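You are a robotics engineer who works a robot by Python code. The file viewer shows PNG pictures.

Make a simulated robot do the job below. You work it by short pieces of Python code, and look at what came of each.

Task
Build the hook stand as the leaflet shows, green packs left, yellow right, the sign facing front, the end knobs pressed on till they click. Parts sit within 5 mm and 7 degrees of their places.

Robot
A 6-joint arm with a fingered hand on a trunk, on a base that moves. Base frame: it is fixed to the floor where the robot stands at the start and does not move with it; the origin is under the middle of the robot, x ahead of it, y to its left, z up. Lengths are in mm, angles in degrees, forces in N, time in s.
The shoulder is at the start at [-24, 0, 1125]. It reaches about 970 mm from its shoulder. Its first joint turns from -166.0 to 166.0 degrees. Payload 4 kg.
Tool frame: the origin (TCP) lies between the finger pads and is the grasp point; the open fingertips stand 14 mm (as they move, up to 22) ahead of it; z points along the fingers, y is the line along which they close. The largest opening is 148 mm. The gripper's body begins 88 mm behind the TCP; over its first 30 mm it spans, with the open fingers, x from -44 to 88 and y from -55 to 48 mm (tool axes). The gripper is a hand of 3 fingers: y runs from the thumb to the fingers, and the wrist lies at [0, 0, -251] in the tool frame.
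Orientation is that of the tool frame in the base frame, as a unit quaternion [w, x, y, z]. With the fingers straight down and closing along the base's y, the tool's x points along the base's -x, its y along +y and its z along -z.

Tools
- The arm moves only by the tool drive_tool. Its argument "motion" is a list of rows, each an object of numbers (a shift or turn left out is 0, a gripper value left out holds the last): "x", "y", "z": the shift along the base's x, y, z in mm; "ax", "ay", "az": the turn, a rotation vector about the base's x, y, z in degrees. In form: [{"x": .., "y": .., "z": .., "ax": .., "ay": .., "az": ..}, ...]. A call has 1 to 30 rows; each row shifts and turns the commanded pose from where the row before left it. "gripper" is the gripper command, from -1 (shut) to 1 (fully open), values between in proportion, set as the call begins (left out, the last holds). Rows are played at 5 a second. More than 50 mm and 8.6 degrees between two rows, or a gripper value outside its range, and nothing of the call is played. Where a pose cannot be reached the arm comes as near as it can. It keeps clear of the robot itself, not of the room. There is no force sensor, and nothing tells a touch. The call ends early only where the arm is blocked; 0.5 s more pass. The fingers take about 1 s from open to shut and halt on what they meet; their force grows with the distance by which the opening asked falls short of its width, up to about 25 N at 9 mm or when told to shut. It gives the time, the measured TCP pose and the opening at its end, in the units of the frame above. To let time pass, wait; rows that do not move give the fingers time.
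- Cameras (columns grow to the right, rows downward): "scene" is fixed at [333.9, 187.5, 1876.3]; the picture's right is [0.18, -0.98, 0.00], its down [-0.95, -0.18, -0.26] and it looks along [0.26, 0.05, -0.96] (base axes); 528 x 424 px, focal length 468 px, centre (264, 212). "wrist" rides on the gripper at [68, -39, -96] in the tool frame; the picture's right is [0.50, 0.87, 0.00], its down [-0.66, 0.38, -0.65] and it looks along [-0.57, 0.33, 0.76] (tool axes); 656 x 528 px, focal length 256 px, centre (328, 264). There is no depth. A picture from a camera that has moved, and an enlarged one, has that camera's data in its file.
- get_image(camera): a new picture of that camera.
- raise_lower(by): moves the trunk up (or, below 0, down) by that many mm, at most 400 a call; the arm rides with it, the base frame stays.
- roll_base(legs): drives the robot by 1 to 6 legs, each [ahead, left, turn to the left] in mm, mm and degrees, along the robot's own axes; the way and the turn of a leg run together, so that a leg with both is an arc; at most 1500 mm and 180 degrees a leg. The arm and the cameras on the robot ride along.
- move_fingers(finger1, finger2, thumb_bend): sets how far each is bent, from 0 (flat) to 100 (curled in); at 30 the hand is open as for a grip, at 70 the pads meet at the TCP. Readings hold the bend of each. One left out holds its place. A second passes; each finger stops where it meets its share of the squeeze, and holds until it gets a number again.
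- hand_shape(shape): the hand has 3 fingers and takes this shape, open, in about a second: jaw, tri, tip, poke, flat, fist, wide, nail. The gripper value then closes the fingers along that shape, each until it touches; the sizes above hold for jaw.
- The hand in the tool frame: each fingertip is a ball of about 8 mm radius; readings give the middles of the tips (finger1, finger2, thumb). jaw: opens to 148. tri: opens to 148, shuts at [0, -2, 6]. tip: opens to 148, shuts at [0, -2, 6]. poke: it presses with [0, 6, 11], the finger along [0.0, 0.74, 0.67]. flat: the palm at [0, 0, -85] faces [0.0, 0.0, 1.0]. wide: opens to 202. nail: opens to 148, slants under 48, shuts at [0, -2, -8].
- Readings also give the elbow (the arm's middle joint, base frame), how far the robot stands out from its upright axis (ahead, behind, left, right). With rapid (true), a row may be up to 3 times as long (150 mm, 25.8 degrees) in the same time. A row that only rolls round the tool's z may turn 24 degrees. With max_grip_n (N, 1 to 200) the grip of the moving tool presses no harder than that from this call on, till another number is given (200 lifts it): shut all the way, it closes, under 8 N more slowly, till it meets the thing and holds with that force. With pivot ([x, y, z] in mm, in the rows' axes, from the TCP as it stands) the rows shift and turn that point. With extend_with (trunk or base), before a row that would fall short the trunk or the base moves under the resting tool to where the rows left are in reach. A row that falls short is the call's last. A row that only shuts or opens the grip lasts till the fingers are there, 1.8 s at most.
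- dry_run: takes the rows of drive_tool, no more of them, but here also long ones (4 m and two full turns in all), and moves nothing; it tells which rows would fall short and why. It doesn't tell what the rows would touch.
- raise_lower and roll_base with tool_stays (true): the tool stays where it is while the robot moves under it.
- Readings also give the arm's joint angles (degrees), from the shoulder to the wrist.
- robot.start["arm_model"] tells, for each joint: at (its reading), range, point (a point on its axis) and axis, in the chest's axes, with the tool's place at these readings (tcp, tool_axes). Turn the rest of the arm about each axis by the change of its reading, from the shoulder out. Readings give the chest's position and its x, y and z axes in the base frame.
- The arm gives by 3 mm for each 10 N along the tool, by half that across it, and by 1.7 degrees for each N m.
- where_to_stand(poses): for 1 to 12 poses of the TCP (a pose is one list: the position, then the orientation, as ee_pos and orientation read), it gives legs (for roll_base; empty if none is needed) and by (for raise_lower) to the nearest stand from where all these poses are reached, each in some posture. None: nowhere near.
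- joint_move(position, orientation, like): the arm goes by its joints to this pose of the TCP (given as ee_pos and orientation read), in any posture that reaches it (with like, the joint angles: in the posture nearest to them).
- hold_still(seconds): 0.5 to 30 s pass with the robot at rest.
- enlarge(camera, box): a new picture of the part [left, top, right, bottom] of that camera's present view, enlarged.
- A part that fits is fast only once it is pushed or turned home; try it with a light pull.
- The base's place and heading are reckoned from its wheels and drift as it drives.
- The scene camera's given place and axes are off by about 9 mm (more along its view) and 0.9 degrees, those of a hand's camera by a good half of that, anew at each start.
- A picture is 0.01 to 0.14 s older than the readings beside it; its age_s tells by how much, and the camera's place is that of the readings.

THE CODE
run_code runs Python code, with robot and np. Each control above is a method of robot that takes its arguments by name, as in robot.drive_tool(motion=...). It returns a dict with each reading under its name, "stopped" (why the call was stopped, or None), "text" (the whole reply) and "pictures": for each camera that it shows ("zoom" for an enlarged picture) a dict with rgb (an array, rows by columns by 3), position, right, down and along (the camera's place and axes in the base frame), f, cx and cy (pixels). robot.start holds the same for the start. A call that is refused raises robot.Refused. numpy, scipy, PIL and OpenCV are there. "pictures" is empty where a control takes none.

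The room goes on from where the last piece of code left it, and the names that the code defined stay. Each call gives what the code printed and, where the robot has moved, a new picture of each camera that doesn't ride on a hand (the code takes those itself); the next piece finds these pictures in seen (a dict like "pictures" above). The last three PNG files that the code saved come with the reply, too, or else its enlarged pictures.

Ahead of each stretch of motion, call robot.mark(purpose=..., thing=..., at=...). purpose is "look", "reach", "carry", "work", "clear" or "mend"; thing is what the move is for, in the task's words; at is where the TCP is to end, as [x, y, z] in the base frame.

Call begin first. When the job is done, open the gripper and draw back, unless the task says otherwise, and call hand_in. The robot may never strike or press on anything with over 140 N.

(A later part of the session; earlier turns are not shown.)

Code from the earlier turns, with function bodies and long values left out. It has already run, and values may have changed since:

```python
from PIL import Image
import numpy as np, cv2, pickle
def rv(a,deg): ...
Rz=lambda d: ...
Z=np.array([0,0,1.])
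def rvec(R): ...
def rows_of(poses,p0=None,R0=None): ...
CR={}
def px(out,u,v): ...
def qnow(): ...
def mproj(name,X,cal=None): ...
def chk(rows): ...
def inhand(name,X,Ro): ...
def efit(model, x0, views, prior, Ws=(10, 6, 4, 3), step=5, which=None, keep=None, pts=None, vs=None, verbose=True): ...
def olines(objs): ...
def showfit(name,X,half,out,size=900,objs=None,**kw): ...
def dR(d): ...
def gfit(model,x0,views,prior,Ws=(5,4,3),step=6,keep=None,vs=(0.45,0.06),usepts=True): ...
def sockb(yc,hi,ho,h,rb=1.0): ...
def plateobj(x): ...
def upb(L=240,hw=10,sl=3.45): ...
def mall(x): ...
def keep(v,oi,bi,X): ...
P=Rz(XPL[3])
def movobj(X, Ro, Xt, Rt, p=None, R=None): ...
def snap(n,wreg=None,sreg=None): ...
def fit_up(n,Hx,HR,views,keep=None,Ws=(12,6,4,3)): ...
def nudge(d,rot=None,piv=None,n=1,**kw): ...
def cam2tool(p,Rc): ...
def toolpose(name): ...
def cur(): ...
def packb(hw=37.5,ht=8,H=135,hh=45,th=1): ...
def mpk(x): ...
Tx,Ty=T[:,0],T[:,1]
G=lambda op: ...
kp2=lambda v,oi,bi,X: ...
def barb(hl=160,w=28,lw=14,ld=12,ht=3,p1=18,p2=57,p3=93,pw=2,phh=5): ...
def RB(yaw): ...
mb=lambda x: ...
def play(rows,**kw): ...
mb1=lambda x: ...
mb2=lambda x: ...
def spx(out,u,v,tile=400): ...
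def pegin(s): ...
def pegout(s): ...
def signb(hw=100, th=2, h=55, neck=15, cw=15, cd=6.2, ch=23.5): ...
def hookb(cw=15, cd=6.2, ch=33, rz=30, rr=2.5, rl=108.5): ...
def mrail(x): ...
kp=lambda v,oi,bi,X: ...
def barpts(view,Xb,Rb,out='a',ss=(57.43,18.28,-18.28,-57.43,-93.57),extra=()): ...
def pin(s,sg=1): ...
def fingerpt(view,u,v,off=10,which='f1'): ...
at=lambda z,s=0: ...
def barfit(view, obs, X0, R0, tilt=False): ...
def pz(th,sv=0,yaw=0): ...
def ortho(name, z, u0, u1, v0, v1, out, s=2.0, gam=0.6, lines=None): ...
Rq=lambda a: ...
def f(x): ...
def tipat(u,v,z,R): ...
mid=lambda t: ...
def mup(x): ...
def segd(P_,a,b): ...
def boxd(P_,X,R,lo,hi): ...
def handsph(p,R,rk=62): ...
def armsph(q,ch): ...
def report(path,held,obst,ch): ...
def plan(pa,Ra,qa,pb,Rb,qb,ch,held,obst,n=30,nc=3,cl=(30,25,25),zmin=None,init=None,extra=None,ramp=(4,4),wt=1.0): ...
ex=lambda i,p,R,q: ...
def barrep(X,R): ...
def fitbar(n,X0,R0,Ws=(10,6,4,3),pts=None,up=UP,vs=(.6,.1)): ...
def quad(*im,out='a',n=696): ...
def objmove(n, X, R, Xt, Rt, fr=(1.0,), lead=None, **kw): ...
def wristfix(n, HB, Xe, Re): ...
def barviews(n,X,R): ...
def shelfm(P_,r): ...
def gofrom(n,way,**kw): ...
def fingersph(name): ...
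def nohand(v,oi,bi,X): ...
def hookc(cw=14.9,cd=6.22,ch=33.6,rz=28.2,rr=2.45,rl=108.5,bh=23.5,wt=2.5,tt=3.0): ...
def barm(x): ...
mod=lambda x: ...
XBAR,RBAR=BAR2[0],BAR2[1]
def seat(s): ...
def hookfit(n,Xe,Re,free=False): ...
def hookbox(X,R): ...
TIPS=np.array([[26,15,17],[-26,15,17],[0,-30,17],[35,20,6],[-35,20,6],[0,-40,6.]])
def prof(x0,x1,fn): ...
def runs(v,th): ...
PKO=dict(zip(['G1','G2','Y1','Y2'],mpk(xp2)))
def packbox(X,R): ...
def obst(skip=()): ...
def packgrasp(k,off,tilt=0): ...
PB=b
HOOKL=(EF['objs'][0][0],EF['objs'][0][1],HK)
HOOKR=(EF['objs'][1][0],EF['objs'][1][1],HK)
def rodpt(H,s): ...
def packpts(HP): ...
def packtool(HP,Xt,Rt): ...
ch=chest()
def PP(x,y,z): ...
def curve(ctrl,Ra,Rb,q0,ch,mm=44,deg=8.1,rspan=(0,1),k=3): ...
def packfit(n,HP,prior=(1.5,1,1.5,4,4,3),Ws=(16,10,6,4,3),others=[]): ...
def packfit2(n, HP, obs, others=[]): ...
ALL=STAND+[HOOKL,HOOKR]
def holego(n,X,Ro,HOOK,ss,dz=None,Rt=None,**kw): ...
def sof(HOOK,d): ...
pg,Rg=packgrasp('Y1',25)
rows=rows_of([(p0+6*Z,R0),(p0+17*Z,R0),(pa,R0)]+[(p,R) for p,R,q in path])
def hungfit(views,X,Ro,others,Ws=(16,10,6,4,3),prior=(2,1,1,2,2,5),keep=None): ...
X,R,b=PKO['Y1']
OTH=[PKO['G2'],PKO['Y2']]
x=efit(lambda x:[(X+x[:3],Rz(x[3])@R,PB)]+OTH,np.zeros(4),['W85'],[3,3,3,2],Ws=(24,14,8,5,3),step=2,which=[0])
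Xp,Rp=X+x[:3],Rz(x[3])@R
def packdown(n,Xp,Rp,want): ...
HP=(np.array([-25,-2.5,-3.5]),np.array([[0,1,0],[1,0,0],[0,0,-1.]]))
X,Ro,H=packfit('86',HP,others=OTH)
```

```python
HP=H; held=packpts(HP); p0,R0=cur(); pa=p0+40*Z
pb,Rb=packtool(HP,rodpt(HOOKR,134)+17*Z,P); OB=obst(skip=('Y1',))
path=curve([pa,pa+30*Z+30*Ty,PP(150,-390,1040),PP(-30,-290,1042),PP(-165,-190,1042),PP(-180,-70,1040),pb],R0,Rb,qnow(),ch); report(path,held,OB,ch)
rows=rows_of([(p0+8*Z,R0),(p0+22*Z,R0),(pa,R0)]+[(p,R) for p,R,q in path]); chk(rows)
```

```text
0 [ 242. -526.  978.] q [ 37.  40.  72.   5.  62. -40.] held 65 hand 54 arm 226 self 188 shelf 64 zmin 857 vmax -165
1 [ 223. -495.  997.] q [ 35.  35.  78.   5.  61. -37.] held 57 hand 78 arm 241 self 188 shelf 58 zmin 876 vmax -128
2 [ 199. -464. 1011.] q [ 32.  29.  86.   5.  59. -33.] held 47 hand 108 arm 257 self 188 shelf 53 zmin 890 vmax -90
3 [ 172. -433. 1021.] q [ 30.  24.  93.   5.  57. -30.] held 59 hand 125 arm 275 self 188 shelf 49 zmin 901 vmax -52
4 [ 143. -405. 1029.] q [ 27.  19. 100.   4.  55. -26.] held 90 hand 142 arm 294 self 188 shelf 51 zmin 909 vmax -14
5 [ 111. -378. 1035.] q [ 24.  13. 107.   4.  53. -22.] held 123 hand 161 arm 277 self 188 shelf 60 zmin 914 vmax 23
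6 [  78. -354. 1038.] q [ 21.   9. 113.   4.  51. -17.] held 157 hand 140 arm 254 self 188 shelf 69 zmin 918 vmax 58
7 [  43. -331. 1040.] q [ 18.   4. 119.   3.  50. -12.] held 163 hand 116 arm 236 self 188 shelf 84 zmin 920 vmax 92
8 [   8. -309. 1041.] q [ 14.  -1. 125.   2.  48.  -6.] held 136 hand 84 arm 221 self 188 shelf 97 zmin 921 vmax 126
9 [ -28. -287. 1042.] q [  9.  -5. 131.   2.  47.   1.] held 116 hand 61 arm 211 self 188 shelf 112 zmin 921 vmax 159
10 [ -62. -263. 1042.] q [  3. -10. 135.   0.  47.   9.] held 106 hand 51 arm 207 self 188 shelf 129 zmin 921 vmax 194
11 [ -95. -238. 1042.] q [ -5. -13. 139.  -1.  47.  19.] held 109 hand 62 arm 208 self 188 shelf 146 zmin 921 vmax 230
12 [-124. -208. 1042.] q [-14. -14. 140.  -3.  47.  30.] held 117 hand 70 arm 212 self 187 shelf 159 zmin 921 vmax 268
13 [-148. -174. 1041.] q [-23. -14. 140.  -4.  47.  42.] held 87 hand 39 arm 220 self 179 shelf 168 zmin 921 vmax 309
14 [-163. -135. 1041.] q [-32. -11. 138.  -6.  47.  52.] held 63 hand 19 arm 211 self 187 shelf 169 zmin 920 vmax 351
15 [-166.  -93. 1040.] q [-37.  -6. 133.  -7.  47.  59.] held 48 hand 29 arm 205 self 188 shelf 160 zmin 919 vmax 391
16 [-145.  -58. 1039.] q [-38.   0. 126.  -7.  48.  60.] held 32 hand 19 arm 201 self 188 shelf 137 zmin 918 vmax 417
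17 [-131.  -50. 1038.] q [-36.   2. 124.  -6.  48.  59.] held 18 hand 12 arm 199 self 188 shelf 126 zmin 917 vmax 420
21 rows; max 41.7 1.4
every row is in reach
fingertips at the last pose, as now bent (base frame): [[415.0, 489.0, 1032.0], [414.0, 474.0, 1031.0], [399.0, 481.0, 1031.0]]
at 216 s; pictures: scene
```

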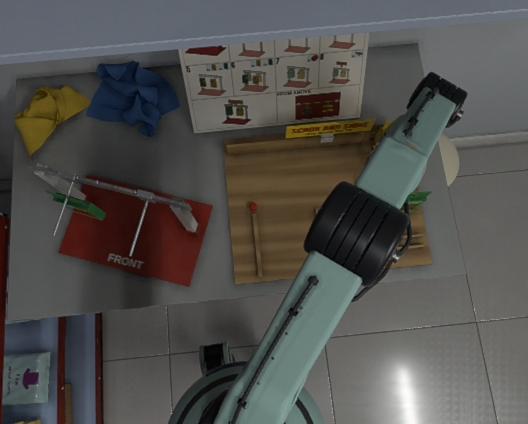

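```python
robot.mark(purpose='carry',thing='yellow pack (back)',at=[float(v) for v in packtool(HP,rodpt(HOOKR,38.8)+13.5*Z,P)[0]])
play(rows)
snap('87',sreg=[0,90,270,300]); efit(lambda x:ALL+[PKO['G1']],[0.],['W87'],[1],Ws=(20,12,6,4,3),vs=(1.5,.25),step=2,which=range(len(ALL)))
showfit('W87',XBAR+P@[-70,-60,-50],110,'a',1100)
HP1=(HP[0],rv([0,1,0],2.)@rv([1,0,0],-2.)@HP[1])
X,Ro,H=packfit('87',HP1,Ws=(30,16,8,5,3))
hole=X+Ro@[0,0,-17]; print('hole rel rod',HOOKR[1].T@(hole-rodpt(HOOKR,0)),P.T@rvec(Ro@P.T))
showfit('W87',X-30*Z,70,'b',1000,objs=[(X,Ro,PB),HOOKR])
```

```text
t 220.5 p [ 410.06  479.81 1037.13] z [0.003, -0.006, -1.0] y [0.999, -0.043, 0.004] gap 2.0 q [-36.2   2.1 123.5  -6.6  48.7  59.3] stop None
x [0.] 
sd [1.]
   W87 106 med 0.59 [-0.37  1.05  1.22 -0.26  0.11 -0.03]
x [-0.15  0.54 -2.73 -2.22  0.26 -0.62] 
sd [0.14 0.34 0.27 0.15 0.06 0.1 ]
   W87 66 med 0.26 
in hand [-24.4   -3.24  -1.71] turn [ 0.17 -2.23  0.62]
hole rel rod [-133.56   -0.17   -1.72] [-0.7  -1.73 -0.58]
at 220 s; pictures: scene, a.png, b.png
```

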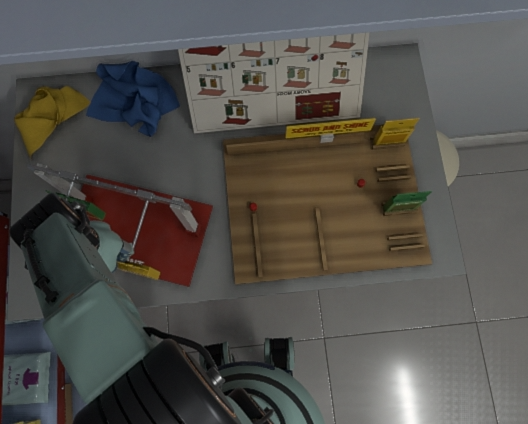

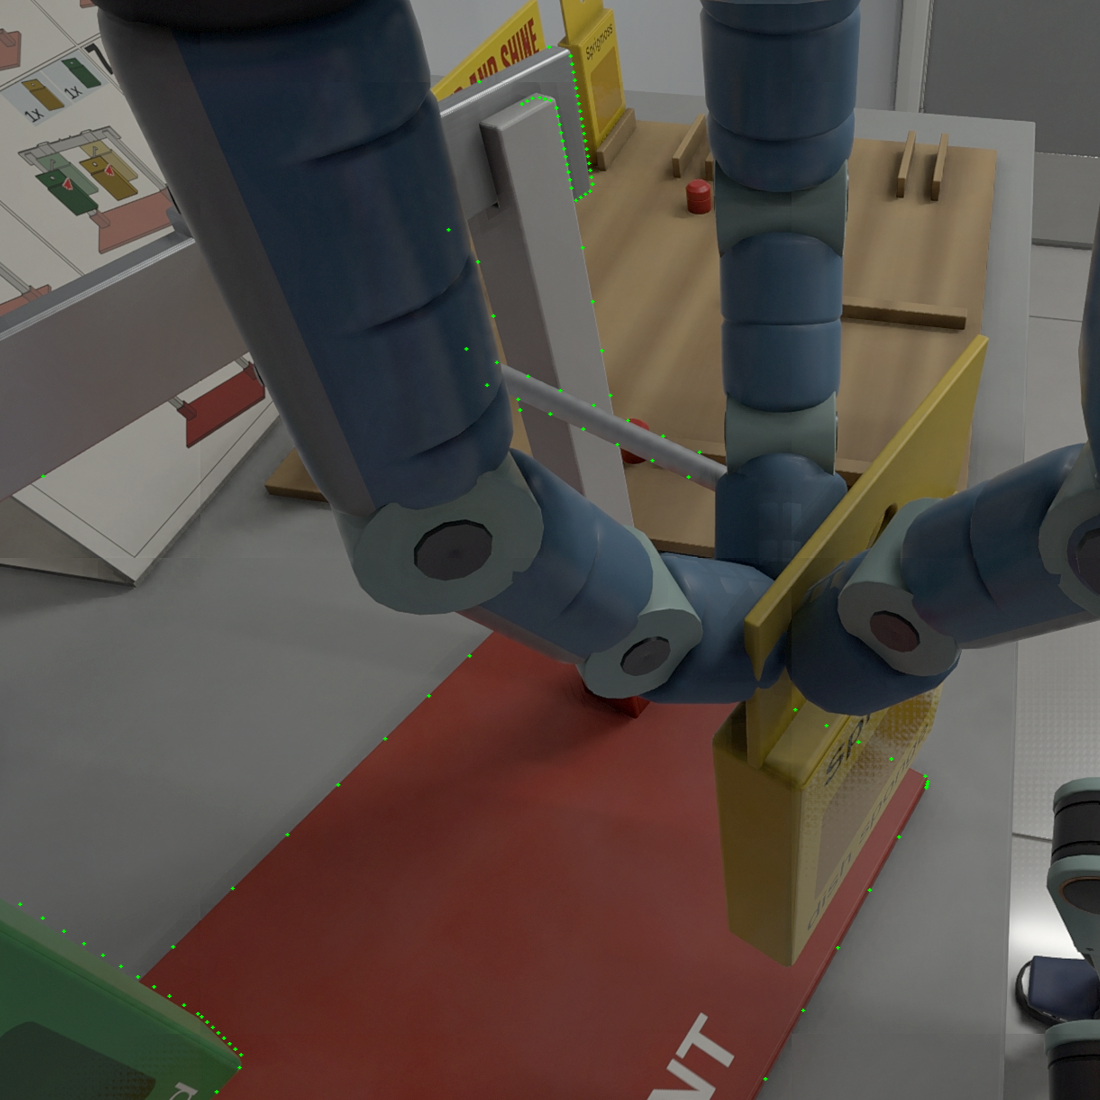

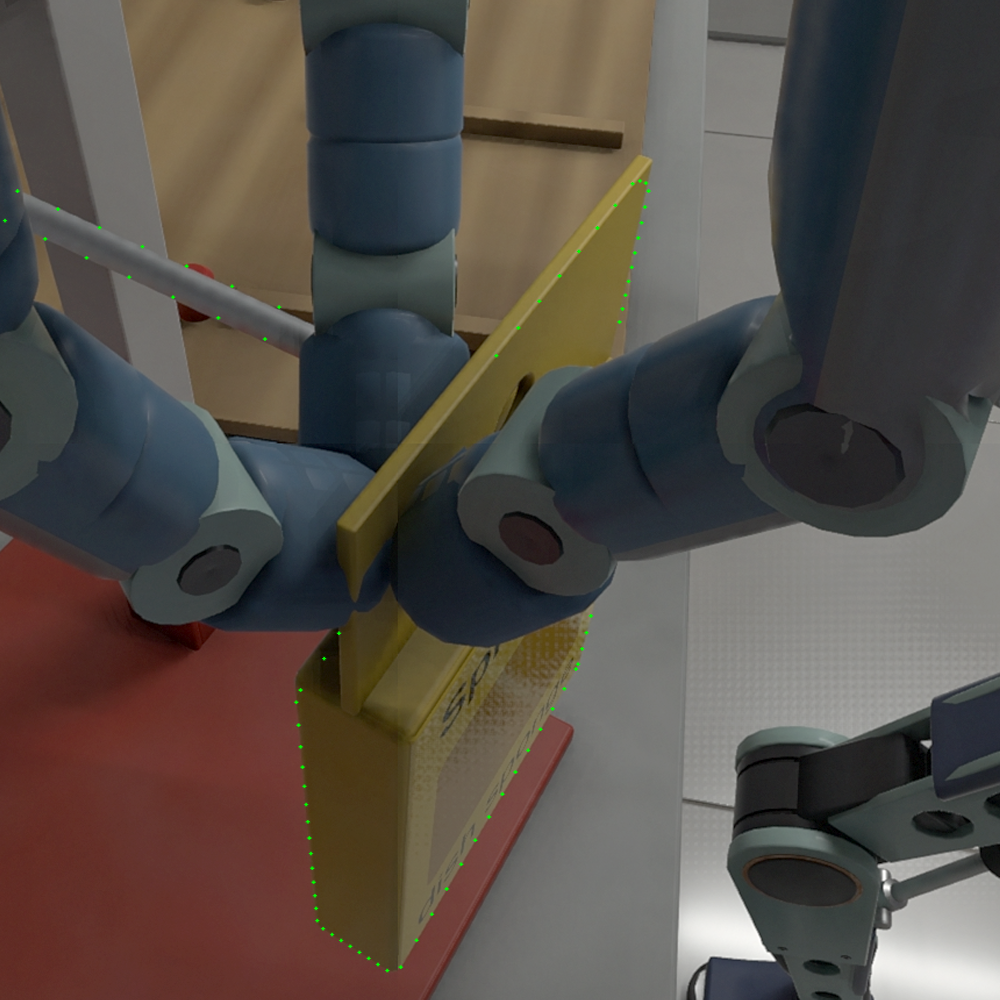

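```python
X,Ro,H=packfit2('87',HP,[((0,-37.9,0),px('b',645,158)),((0,37.9,0),px('b',347,525)),((-8.8,37.9,-125.3),px('b',398,971)),((8.8,37.9,-125.3),px('b',317,924)),((-8.8,37.9,-37.6),px('b',414,737)),((8.8,37.9,-37.6),px('b',297,680))])
hole=X+Ro@[0,0,-17]; print('hole rel rod',HOOKR[1].T@(hole-rodpt(HOOKR,0)),P.T@rvec(Ro@P.T))
o=showfit('W87',X-30*Z,70,'b',1000,objs=[(X,Ro,PB),HOOKR])
def drawpts(out,name,Xs,col=(255,0,0)):
    o=np.array(Image.open(out+'.png')); _,L,t=CR[out]; Li=np.linalg.inv(L)
    for Xw in Xs:
        u=Li@(mproj(name,Xw)-t)-.5; cv2.circle(o,(int(u[0]*16),int(u[1]*16)),20,col,-1,cv2.LINE_AA,4)
    Image.fromarray(o).save(out+'.png')
def holering(X,Ro,r=6): return [X+Ro@[-1.1,r*np.cos(a),-17+r*np.sin(a)] for a in np.linspace(0,6.28,24)]
drawpts('b','W87',holering(X,Ro)); drawpts('b','W87',[rodpt(HOOKR,s) for s in range(10,136,4)],(0,255,255))
```

```text
[ 0.65 -1.68  0.03  0.72 -1.23 -0.18] [ 0.3  0.1 -0.6 -0.2 -0.4 -0.8 -0.1  0.7  0.3 -1.1  0.5  1.4  0.2 -0.6  0.   0.1 -0.1 -0. ]
x [-0.38  1.06  1.08  0.06 -0.13 -0.22] 
sd [0.1  0.28 0.21 0.13 0.05 0.07]
   W87 67 med 0.15 
in hand [-25.58  -2.77  -5.54] turn [-0.12  0.07  0.22]
hole rel rod [-133.13   -0.98    2.1 ] [ 0.37 -1.2  -0.38]
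at 220 s; pictures: b.png
```

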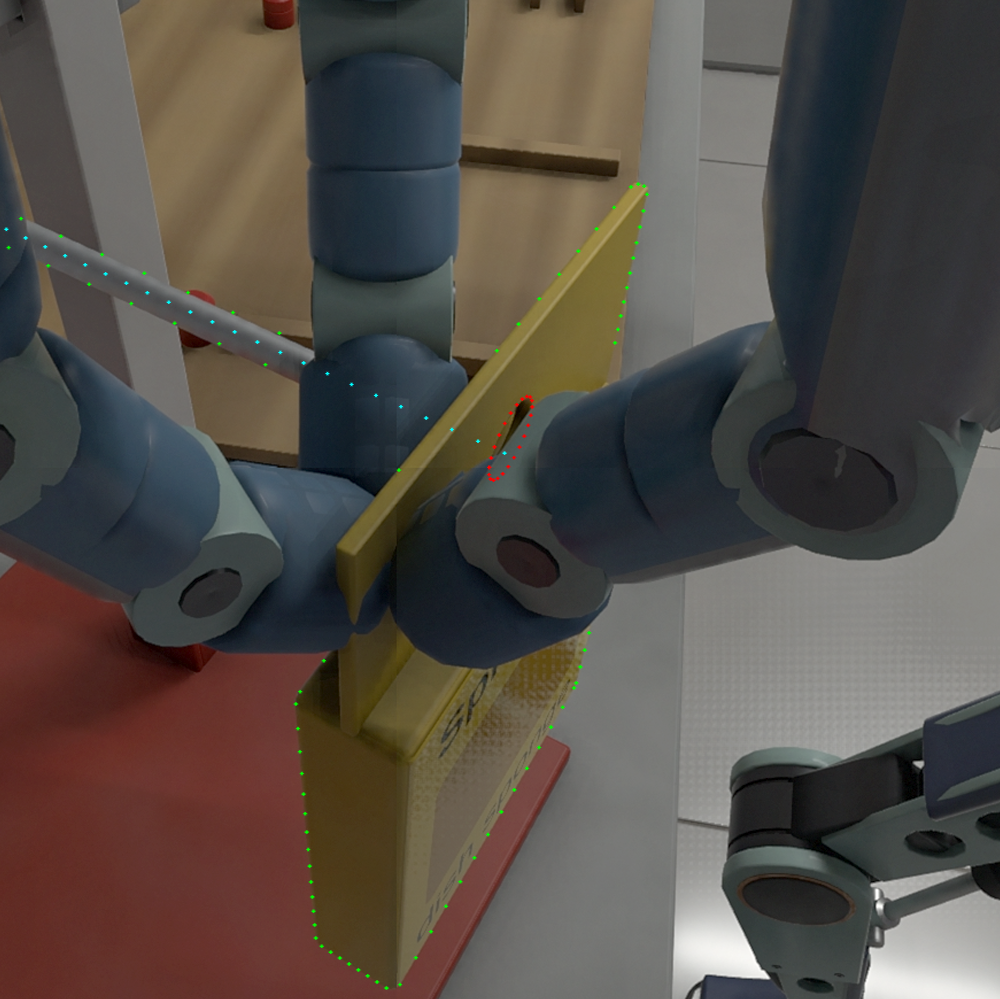

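```python
HP=H
holego('87',X,Ro,HOOKR,[125,114,102],dz=[.4,.4,.4])
snap('88',sreg=[0,90,270,300]); efit(lambda x:ALL+[PKO['G1']],[0.],['W88'],[1],Ws=(20,12,6,4,3),vs=(1.5,.25),step=2,which=range(len(ALL)))
X,Ro,H=packfit('88',HP,Ws=(6,4,3)); hole=X+Ro@[0,0,-17]; print('hole rel rod',HOOKR[1].T@(hole-rodpt(HOOKR,0)),P.T@rvec(Ro@P.T))
showfit('W88',X-15*Z+10*P[:,0],70,'b',1000,objs=[(X,Ro,PB),HOOKR]); drawpts('b','W88',[rodpt(HOOKR,s) for s in range(10,116,4)],(0,255,255))
showfit('S88',X-40*Z+30*P[:,0],100,'a',900,objs=[(X,Ro,PB),HOOKR])
```

```text
t 221.7 p [ 440.17  478.18 1036.46] z [0.006, -0.005, -1.0] y [0.999, -0.044, 0.006] gap 2.0 q [-32.4   4.5 120.   -6.   49.3  55. ] stop None
x [0.] 
sd [1.]
   W88 142 med 0.76 [ 2.    2.34  0.12 -0.17  0.2  -0.11]
x [-0.11  0.13  0.09 -0.02 -0.01  0.04] 
sd [0.11 0.3  0.22 0.14 0.05 0.07]
   W88 67 med 0.13 
in hand [-25.45  -2.88  -5.62] turn [-0.01 -0.02 -0.04]
hole rel rod [-101.17    0.76   -0.69] [ 0.49 -1.26 -0.47]
at 222 s; pictures: scene, b.png, a.png
```

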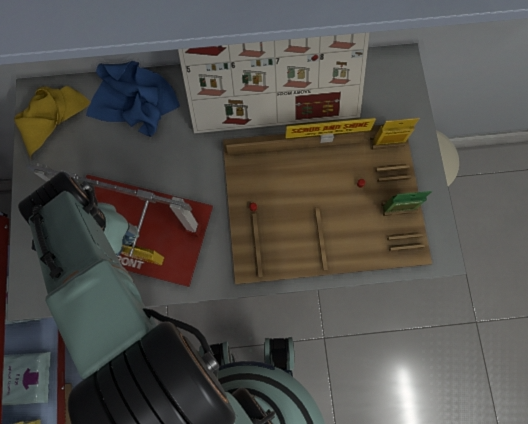

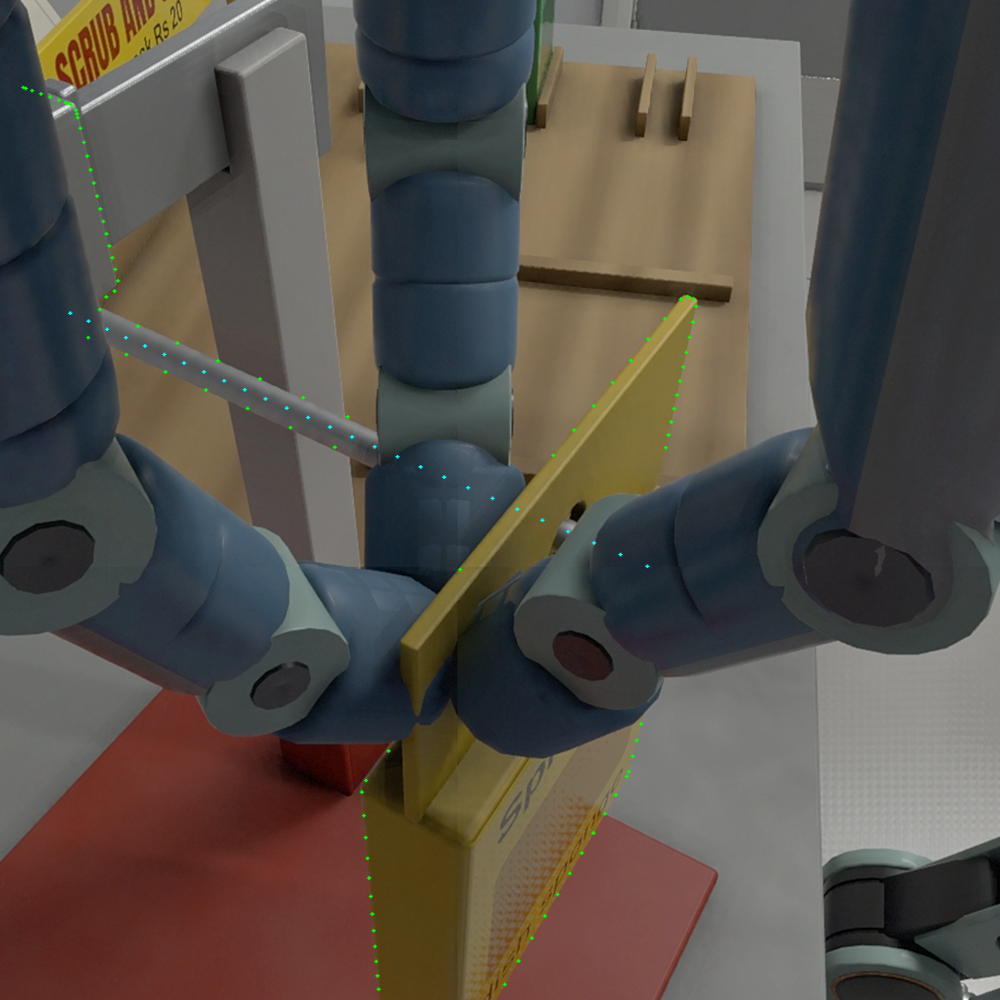

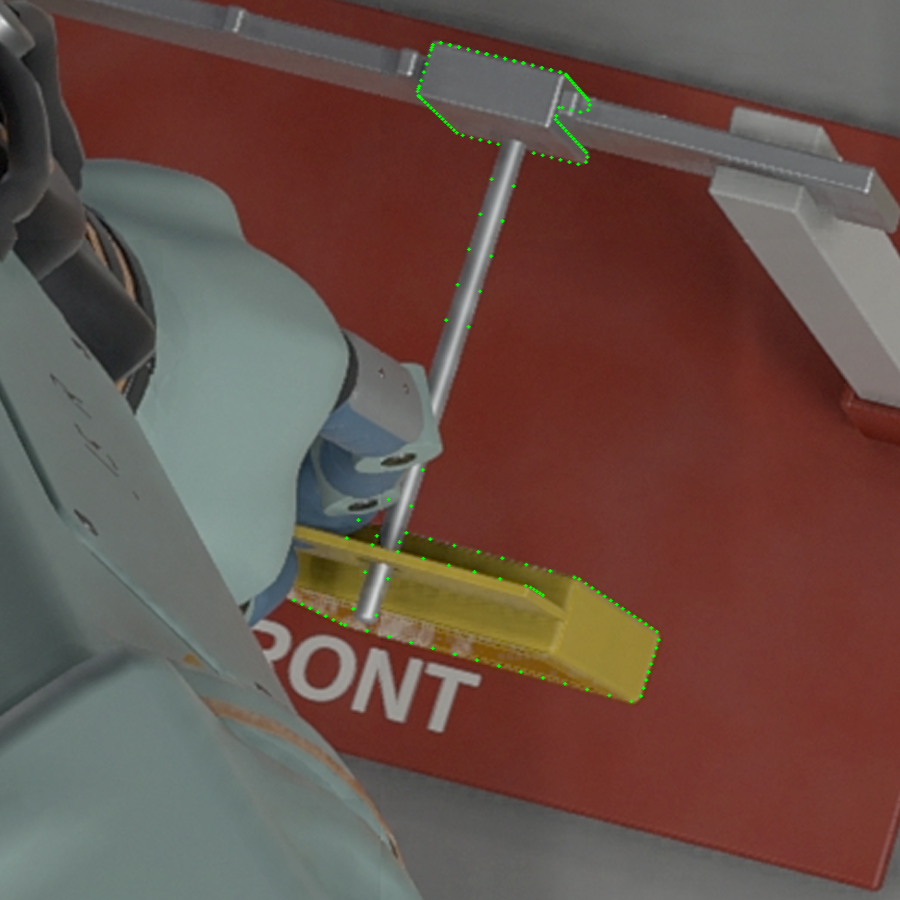

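```python
HP=H; s=sof(HOOKR,38.3); print(s)
holego('88',X,Ro,HOOKR,[88,68,48,s,s],dz=[0,0,0,-.5,-2.8],Rt=rv(Z,.4)@Ro)
snap('89',sreg=[0,90,270,300]); efit(lambda x:ALL+[PKO['G1']],[0.],['W89'],[1],Ws=(20,12,6,4,3),vs=(1.5,.25),step=2,which=range(len(ALL)))
X,Ro,H=packfit('89',HP,Ws=(6,4,3)); hole=X+Ro@[0,0,-17]; print('hole rel rod',HOOKR[1].T@(hole-rodpt(HOOKR,0)),P.T@rvec(Ro@P.T),P.T@(hole-XBAR))
showfit('W89',X-15*Z+10*P[:,0],80,'b',1000,objs=[(X,Ro,PB)]+ALL); drawpts('b','W89',[rodpt(HOOKR,s) for s in range(10,116,4)],(0,255,255))
showfit('S89',X-40*Z,100,'a',900,objs=[(X,Ro,PB),HOOKR])
```

```text
38.81820553593372
t 223.0 p [ 503.76  473.88 1036.11] z [0.006, -0.007, -1.0] y [0.999, -0.036, 0.006] gap 2.0 q [-25.5   9.6 112.   -4.8  51.6  46.6] stop None
x [0.] 
sd [1.]
   W89 162 med 0.75 [1.02 1.07 1.36 0.12 0.16 0.02]
x [ 0.1  -0.27 -0.13  0.21  0.01  0.01] 
sd [0.09 0.28 0.2  0.13 0.04 0.07]
   W89 67 med 0.16 
in hand [-25.71  -2.77  -5.49] turn [ 0.02  0.21 -0.01]
hole rel rod [-37.75  -0.79  -2.09] [ 0.88 -1.28  0.14] [-37.18 -76.85 -27.75]
at 223 s; pictures: scene, b.png, a.png
```

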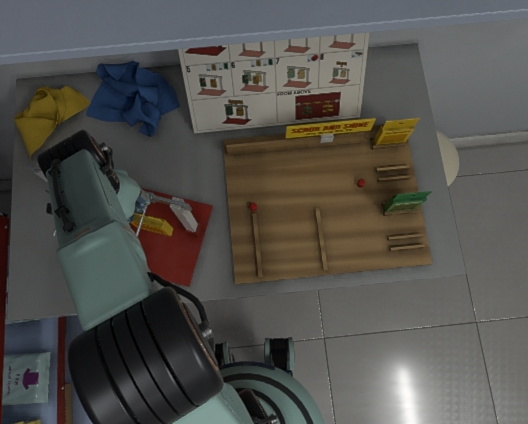

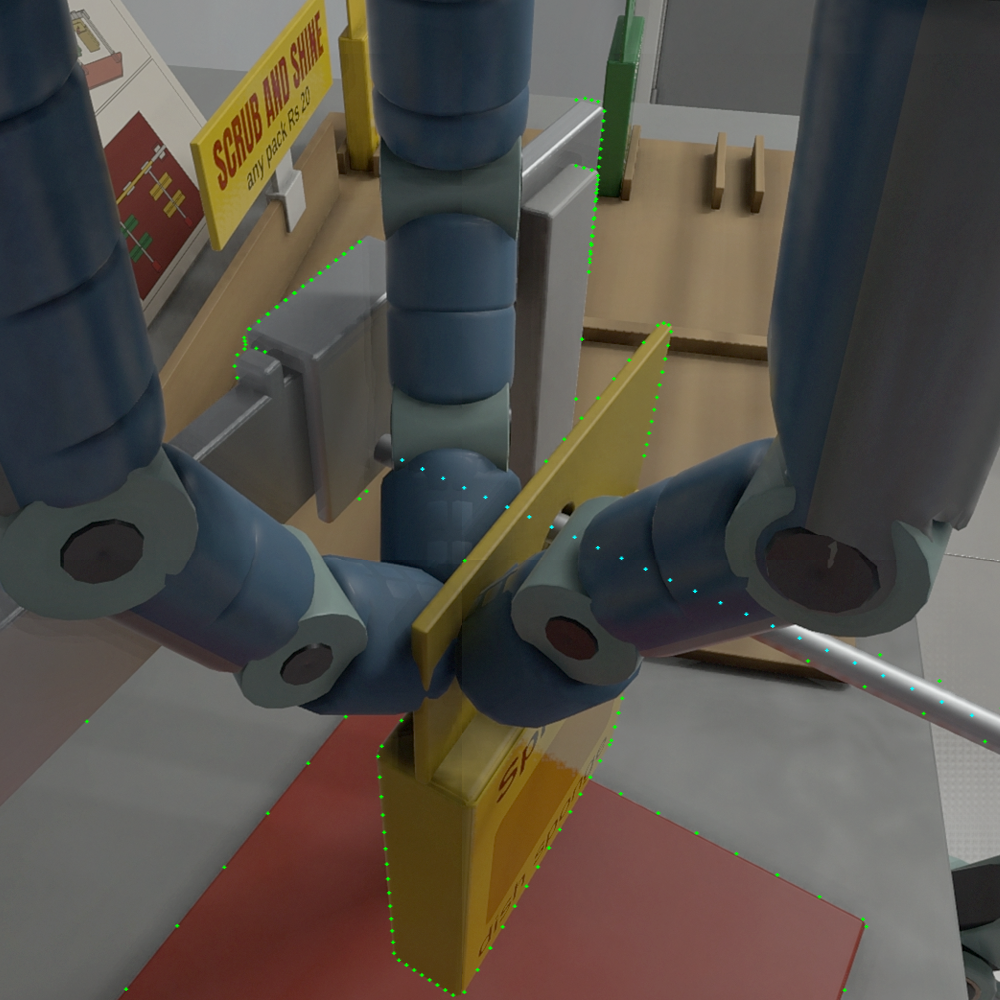

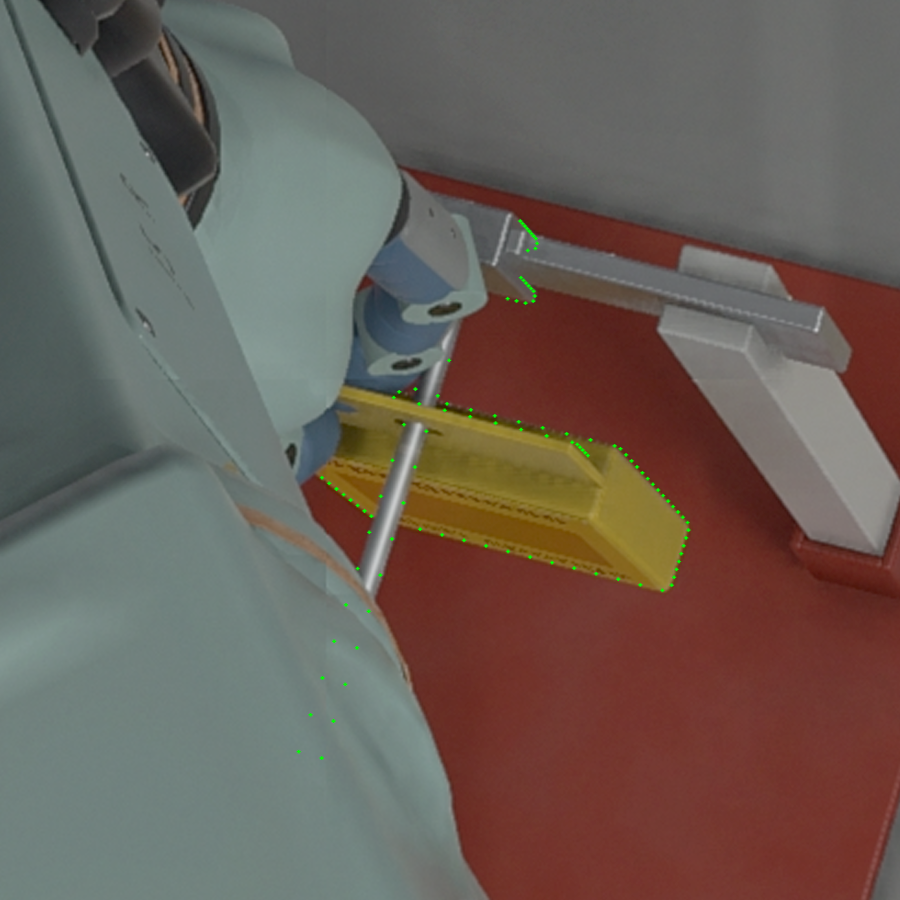

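```python
nudge(P@[-.7,.9,-1.0])
p,R=cur(); robot.mark(purpose='clear',thing='yellow pack (back)',at=[float(v) for v in p+30*Z])
play([{},{}],gripper=G(15),max_grip_n=200)
play([dict(z=6),dict(z=11),dict(z=13)])
snap('90',sreg=[0,90,270,300]); efit(lambda x:ALL+[PKO['G1']],[0.],['W90'],[1],Ws=(20,12,6,4,3),vs=(1.5,.25),step=2,which=range(len(ALL)))
X,Ro=hungfit(['W90'],rodpt(HOOKR,38.8)+13.5*Z,rv(P[:,1],-1)@P,ALL); showfit('W90',X-15*Z+10*P[:,0],90,'b',1000,objs=[(X,Ro,PB)]+ALL)
showfit('S90',X-40*Z,100,'a',900,objs=[(X,Ro,PB),HOOKR])
```

```text
t 223.5 p [ 504.16  476.22 1036.61] z [0.007, -0.005, -1.0] y [0.999, -0.036, 0.007] gap 2.0 q [-25.6   9.8 112.   -4.8  51.5  46.8] stop None
t 224.7 p [ 504.16  476.14 1036.7 ] z [0.007, -0.005, -1.0] y [0.999, -0.036, 0.007] gap 14.4 q [-25.6   9.7 112.   -4.8  51.5  46.8] stop None
t 225.7 p [ 504.14  476.28 1065.7 ] z [0.005, -0.006, -1.0] y [0.999, -0.035, 0.005] gap 15.8 q [-25.9   7.4 109.7  -4.6  56.1  46.6] stop None
x [0.] 
sd [1.]
   W90 184 med 0.57 [-0.68  0.1   0.22 -0.01 -0.    0.06]
x [-0.05  0.58  0.19 -0.85  0.1   1.47] 
sd [0.12 0.26 0.36 0.1  0.05 0.08]
   W90 66 med 0.35 
hole [-38.08 -75.72 -28.99] turn [-0.85 -0.95  1.47]
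at 226 s; pictures: scene, b.png, a.png
```

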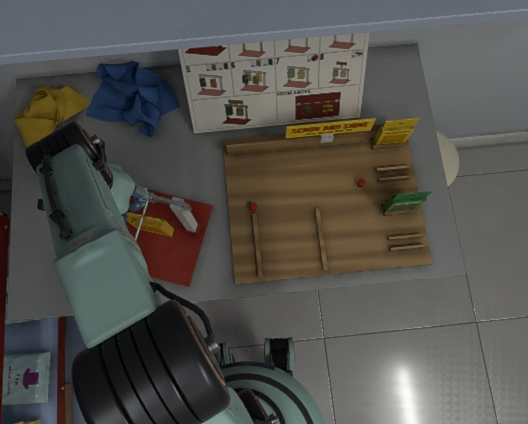

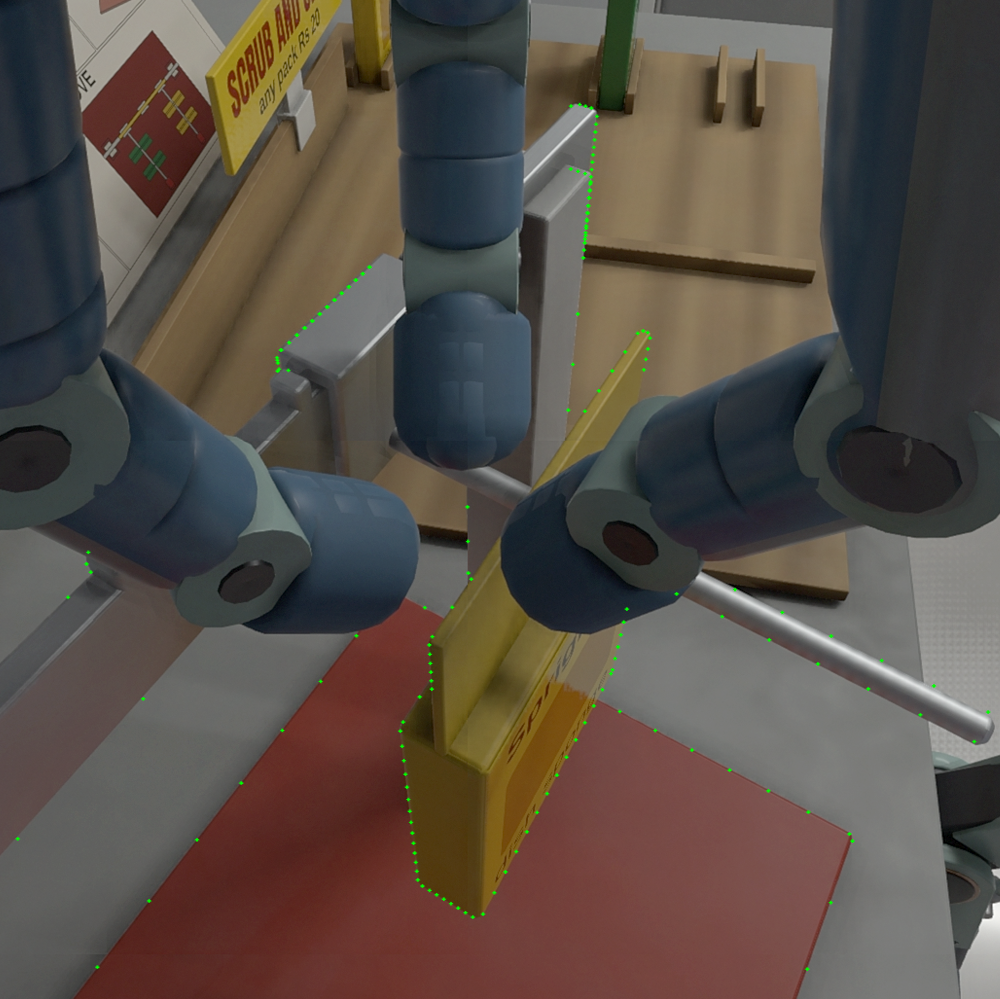

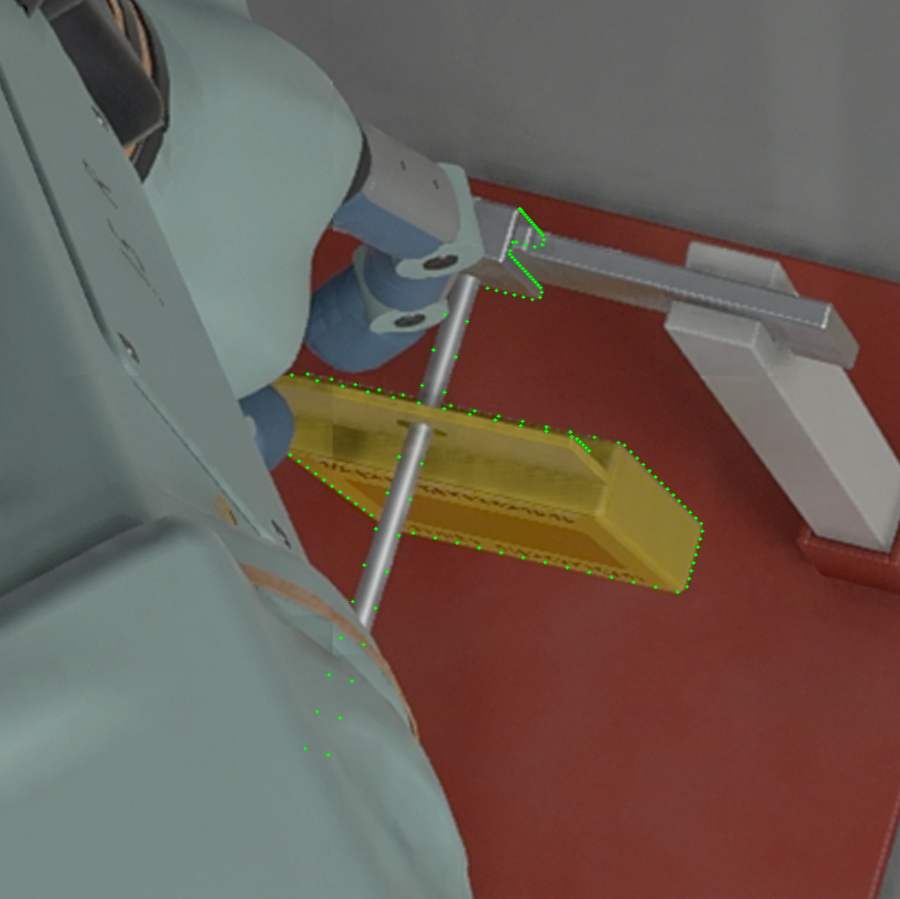

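```python
PKO['Y1']=(X,Ro,PB)
pa,R0=cur(); pg,Rg=packgrasp('G2',-25); ph=pg+28*Z
path=curve([pa,pa+22*Z-8*P[:,0]-10*P[:,1],PP(-48,-170,1092),PP(40,-350,1060),ph+45*Z+35*Ty-8*Tx,ph],R0,Rg,qnow(),ch)
OB=obst(); report(path,TIPS,OB,ch)
rows=rows_of([(p,R) for p,R,q in path]); chk(rows)
```

```text
0 [ -40.  -61. 1077.] q [-25.   5. 111.  -4.  57.  45.] held 19 hand 22 arm 215 self 202 shelf 46 zmin 1060 vmax 378
1 [ -42. -104. 1087.] q [-21.   0. 115.  -4.  57.  40.] held 25 hand 31 arm 224 self 202 shelf 47 zmin 1069 vmax 339
2 [ -37. -147. 1087.] q [-15.  -3. 119.  -3.  57.  32.] held 25 hand 31 arm 226 self 202 shelf 53 zmin 1070 vmax 296
3 [ -28. -190. 1084.] q [ -8.  -5. 122.  -2.  56.  23.] held 16 hand 28 arm 223 self 202 shelf 59 zmin 1067 vmax 252
4 [ -14. -231. 1079.] q [ -0.  -5. 123.  -0.  55.  14.] held 39 hand 30 arm 225 self 202 shelf 63 zmin 1062 vmax 208
5 [   3. -271. 1073.] q [  7.  -4. 122.   1.  54.   4.] held 77 hand 58 arm 231 self 202 shelf 66 zmin 1056 vmax 165
6 [  22. -310. 1065.] q [ 14.  -1. 121.   2.  53.  -5.] held 118 hand 96 arm 242 self 202 shelf 70 zmin 1048 vmax 121
7 [  41. -348. 1057.] q [ 21.   2. 119.   3.  52. -13.] held 160 hand 135 arm 259 self 202 shelf 74 zmin 1040 vmax 77
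8 [  60. -387. 1049.] q [ 26.   6. 115.   4.  52. -21.] held 194 hand 171 arm 280 self 202 shelf 79 zmin 1032 vmax 34
9 [  80. -425. 1040.] q [ 31.  10. 111.   5.  52. -28.] held 155 hand 147 arm 303 self 202 shelf 81 zmin 1023 vmax -10
10 [ 100. -463. 1031.] q [ 35.  15. 107.   5.  52. -34.] held 117 hand 115 arm 303 self 202 shelf 83 zmin 1013 vmax -53
11 [ 120. -500. 1020.] q [ 39.  20. 101.   6.  53. -39.] held 82 hand 90 arm 288 self 202 shelf 87 zmin 1003 vmax -96
12 [ 139. -537. 1007.] q [ 42.  25.  95.   6.  54. -44.] held 58 hand 76 arm 269 self 202 shelf 89 zmin 990 vmax -138
13 [ 159. -573.  991.] q [ 44.  31.  88.   6.  56. -47.] held 43 hand 62 arm 252 self 202 shelf 97 zmin 974 vmax -179
14 [ 177. -606.  969.] q [ 46.  37.  81.   7.  57. -50.] held 24 hand 43 arm 230 self 202 shelf 104 zmin 952 vmax -217
15 [ 184. -616.  957.] q [ 47.  39.  79.   7.  57. -51.] held 18 hand 34 arm 218 self 202 shelf 106 zmin 940 vmax -229
16 rows; max 43.8 1.6
every row is in reach
fingertips at the last pose, as now bent (base frame): [[694.0, -87.0, 951.0], [701.0, -112.0, 951.0], [676.0, -106.0, 951.0]]
at 226 s; pictures: scene
```

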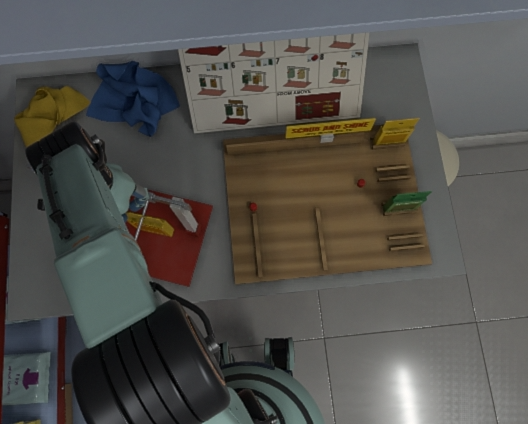

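```python
robot.mark(purpose='reach',thing='green pack (front)',at=[float(v) for v in pg])
play(rows,gripper=G(36))
snap('91',sreg=[0,90,270,300]); X,R,b=PKO['G2']
OTH=[PKO['Y2']]
x=efit(lambda x:[(X+x[:3],Rz(x[3])@R,PB)]+OTH,np.zeros(4),['W91'],[3,3,3,2],Ws=(24,14,8,5,3),step=2,which=[0])
Xp,Rp=X+x[:3],Rz(x[3])@R; print(inhand('W91',Xp,Rp)[0]); showfit('W91',Xp-30*Z,110,'a')
showfit('S91',XBAR-60*P[:,0]-30*Z,170,'b',objs=[PKO['G1'],PKO['Y1']]+ALL)
```

```text
t 229.3 p [ 691.38 -103.28  957.9 ] z [-0.002, 0.002, -1.0] y [0.958, 0.285, -0.001] gap 36.4 q [ 47.   39.2  78.8   6.6  57.1 -50.6] stop None
x [ 1.17  0.51 -0.37  0.06] 
sd [0.06 0.03 0.16 0.07]
   W91 89 med 0.38 
[26.12 -0.5  26.65]
at 229 s; pictures: scene, a.png, b.png
```

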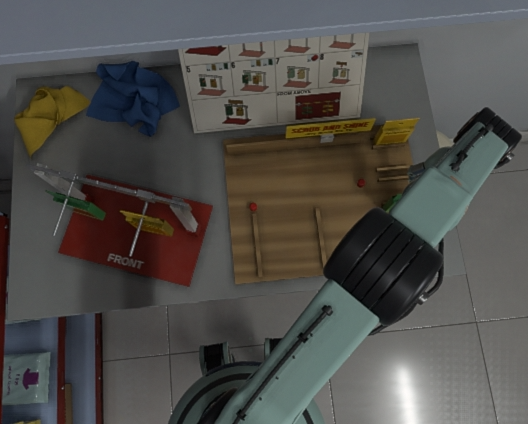

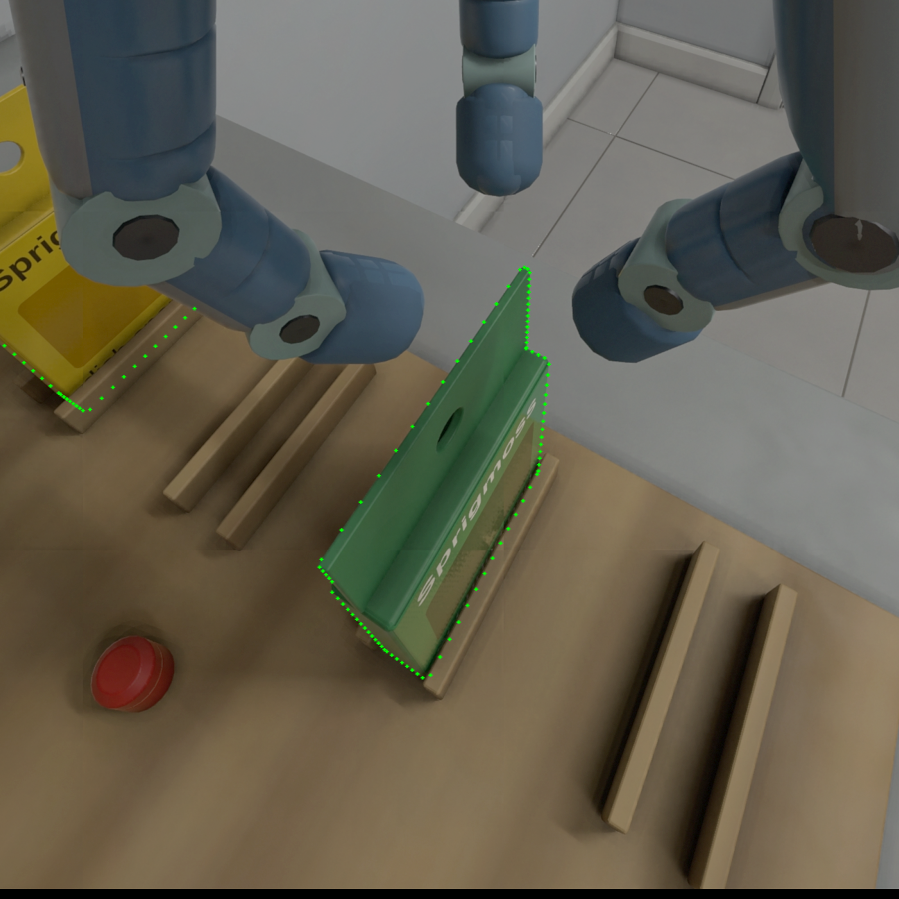

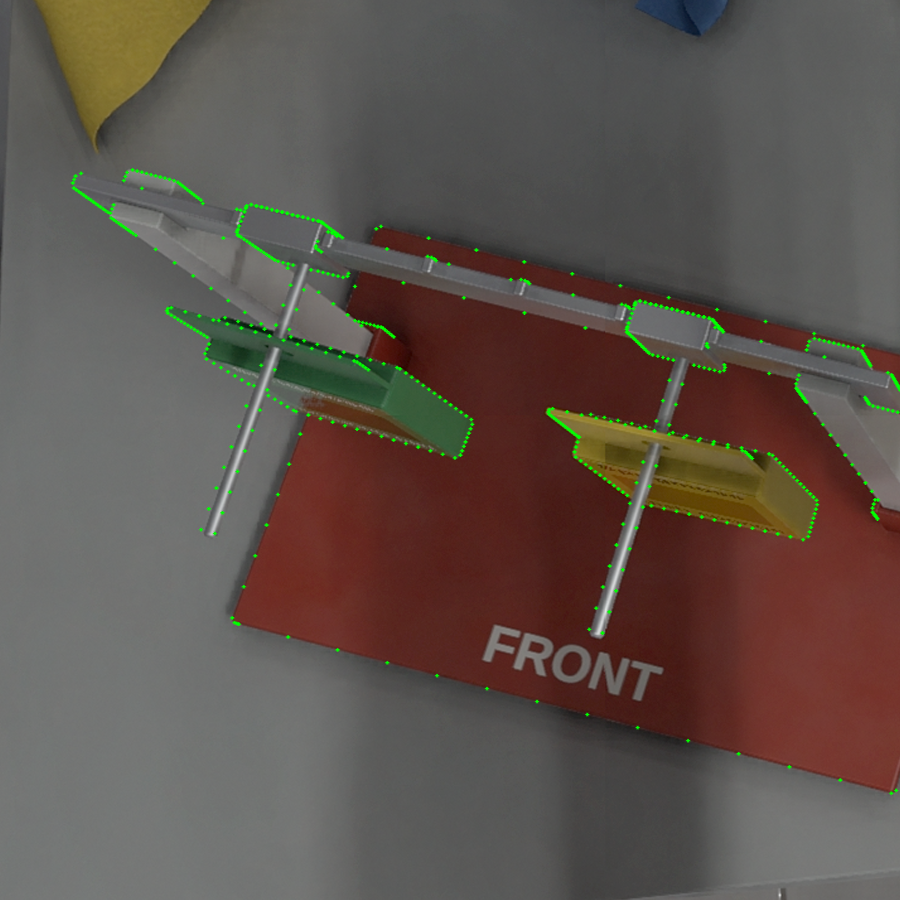

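```python
packdown('91',Xp,Rp,[25,-2.5,-3.2])
HP=(np.array([25,-2.5,-3.2]),np.array([[0,1,0],[1,0,0],[0,0,-1.]]))
snap('92'); X,Ro,H=packfit('92',HP,others=OTH); showfit('W92',X-30*Z,90,'a')
HP=H; held=packpts(HP); p0,R0=cur(); pa=p0+40*Z
pb,Rb=packtool(HP,rodpt(HOOKL,134)+17*Z,P); OB=obst(skip=('G2',))
path=curve([pa,pa+25*Z+25*Ty-8*Tx,PP(40,-380,1035),PP(-150,-205,1040),PP(-186,-60,1040),PP(-180,45,1040),pb],R0,Rb,qnow(),ch); report(path,held,OB,ch)
rows=rows_of([(p0+8*Z,R0),(p0+22*Z,R0),(pa,R0)]+[(p,R) for p,R,q in path]); chk(rows)
```

```text
t 230.3 p [ 693.44 -101.6   925.54] z [-0.0, -0.001, -1.0] y [0.956, 0.294, -0.001] gap 25.3 q [ 46.4  41.8  79.5   6.8  53.7 -50.9] stop None
t 231.6 p [ 693.34 -101.72  925.75] z [-0.0, -0.001, -1.0] y [0.956, 0.294, -0.001] gap 1.8 q [ 46.4  41.7  79.5   6.8  53.7 -50.9] stop None
x [-0.95  0.19  1.4   0.08 -0.08  0.03] 
sd [0.09 0.04 0.19 0.03 0.04 0.08]
   W92 70 med 0.34 
in hand [25.46 -3.36 -4.6 ] turn [-0.1   0.05 -0.03]
0 [ 177. -604.  975.] q [ 46.  36.  81.   6.  57. -50.] held 156 hand 140 arm 281 self 188 shelf 102 zmin 855 vmax -215
1 [ 155. -570.  990.] q [ 44.  30.  90.   6.  55. -47.] held 165 hand 155 arm 299 self 188 shelf 98 zmin 869 vmax -175
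2 [ 132. -534. 1000.] q [ 42.  24.  97.   6.  53. -44.] held 177 hand 169 arm 303 self 188 shelf 95 zmin 880 vmax -133
3 [ 108. -499. 1008.] q [ 39.  19. 104.   6.  51. -40.] held 194 hand 183 arm 303 self 188 shelf 97 zmin 888 vmax -91
4 [  84. -463. 1015.] q [ 36.  14. 111.   6.  49. -36.] held 204 hand 195 arm 303 self 188 shelf 101 zmin 895 vmax -49
5 [  59. -428. 1021.] q [ 32.   9. 117.   5.  48. -31.] held 212 hand 201 arm 291 self 188 shelf 104 zmin 901 vmax -7
6 [  32. -394. 1026.] q [ 27.   4. 122.   5.  47. -25.] held 174 hand 167 arm 265 self 188 shelf 111 zmin 906 vmax 35
7 [   5. -360. 1030.] q [ 22.  -0. 127.   4.  46. -18.] held 139 hand 130 arm 243 self 188 shelf 117 zmin 910 vmax 77
8 [ -24. -328. 1034.] q [ 17.  -4. 131.   3.  46. -10.] held 110 hand 97 arm 226 self 188 shelf 124 zmin 913 vmax 118
9 [ -53. -295. 1036.] q [ 10.  -8. 135.   2.  46.  -1.] held 92 hand 71 arm 214 self 188 shelf 134 zmin 916 vmax 159
10 [ -82. -263. 1038.] q [  2. -12. 138.   0.  46.   9.] held 93 hand 62 arm 208 self 188 shelf 144 zmin 917 vmax 200
11 [-110. -230. 1039.] q [ -8. -14. 140.  -1.  46.  21.] held 85 hand 71 arm 208 self 188 shelf 155 zmin 918 vmax 241
12 [-135. -194. 1039.] q [-18. -14. 141.  -3.  46.  33.] held 59 hand 56 arm 212 self 188 shelf 164 zmin 919 vmax 284
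13 [-155. -156. 1040.] q [-27. -12. 139.  -5.  46.  45.] held 46 hand 25 arm 214 self 188 shelf 169 zmin 919 vmax 327
14 [-169. -115. 1040.] q [-35.  -9. 136.  -6.  47.  55.] held 54 hand 23 arm 208 self 188 shelf 168 zmin 920 vmax 371
15 [-177.  -72. 1040.] q [-41.  -4. 131.  -7.  47.  62.] held 59 hand 41 arm 207 self 188 shelf 162 zmin 920 vmax 414
16 [-180.  -29. 1040.] q [-45.   2. 125.  -7.  49.  67.] held 69 hand 28 arm 211 self 188 shelf 152 zmin 920 vmax 456
17 [-174.   14. 1040.] q [-47.   7. 117.  -7.  50.  70.] held 58 hand 26 arm 212 self 188 shelf 137 zmin 919 vmax 495
18 [-147.   47. 1039.] q [-45.  12. 110.  -7.  53.  68.] held 34 hand 10 arm 201 self 188 shelf 112 zmin 919 vmax 516
19 [-130.   51. 1039.] q [-43.  14. 107.  -6.  54.  67.] held 18 hand 12 arm 199 self 188 shelf 102 zmin 918 vmax 515
23 rows; max 43.5 1.4
every row is in reach
fingertips at the last pose, as now bent (base frame): [[418.0, 589.0, 1033.0], [419.0, 575.0, 1033.0], [402.0, 584.0, 1034.0]]
at 232 s; pictures: scene, a.png
```

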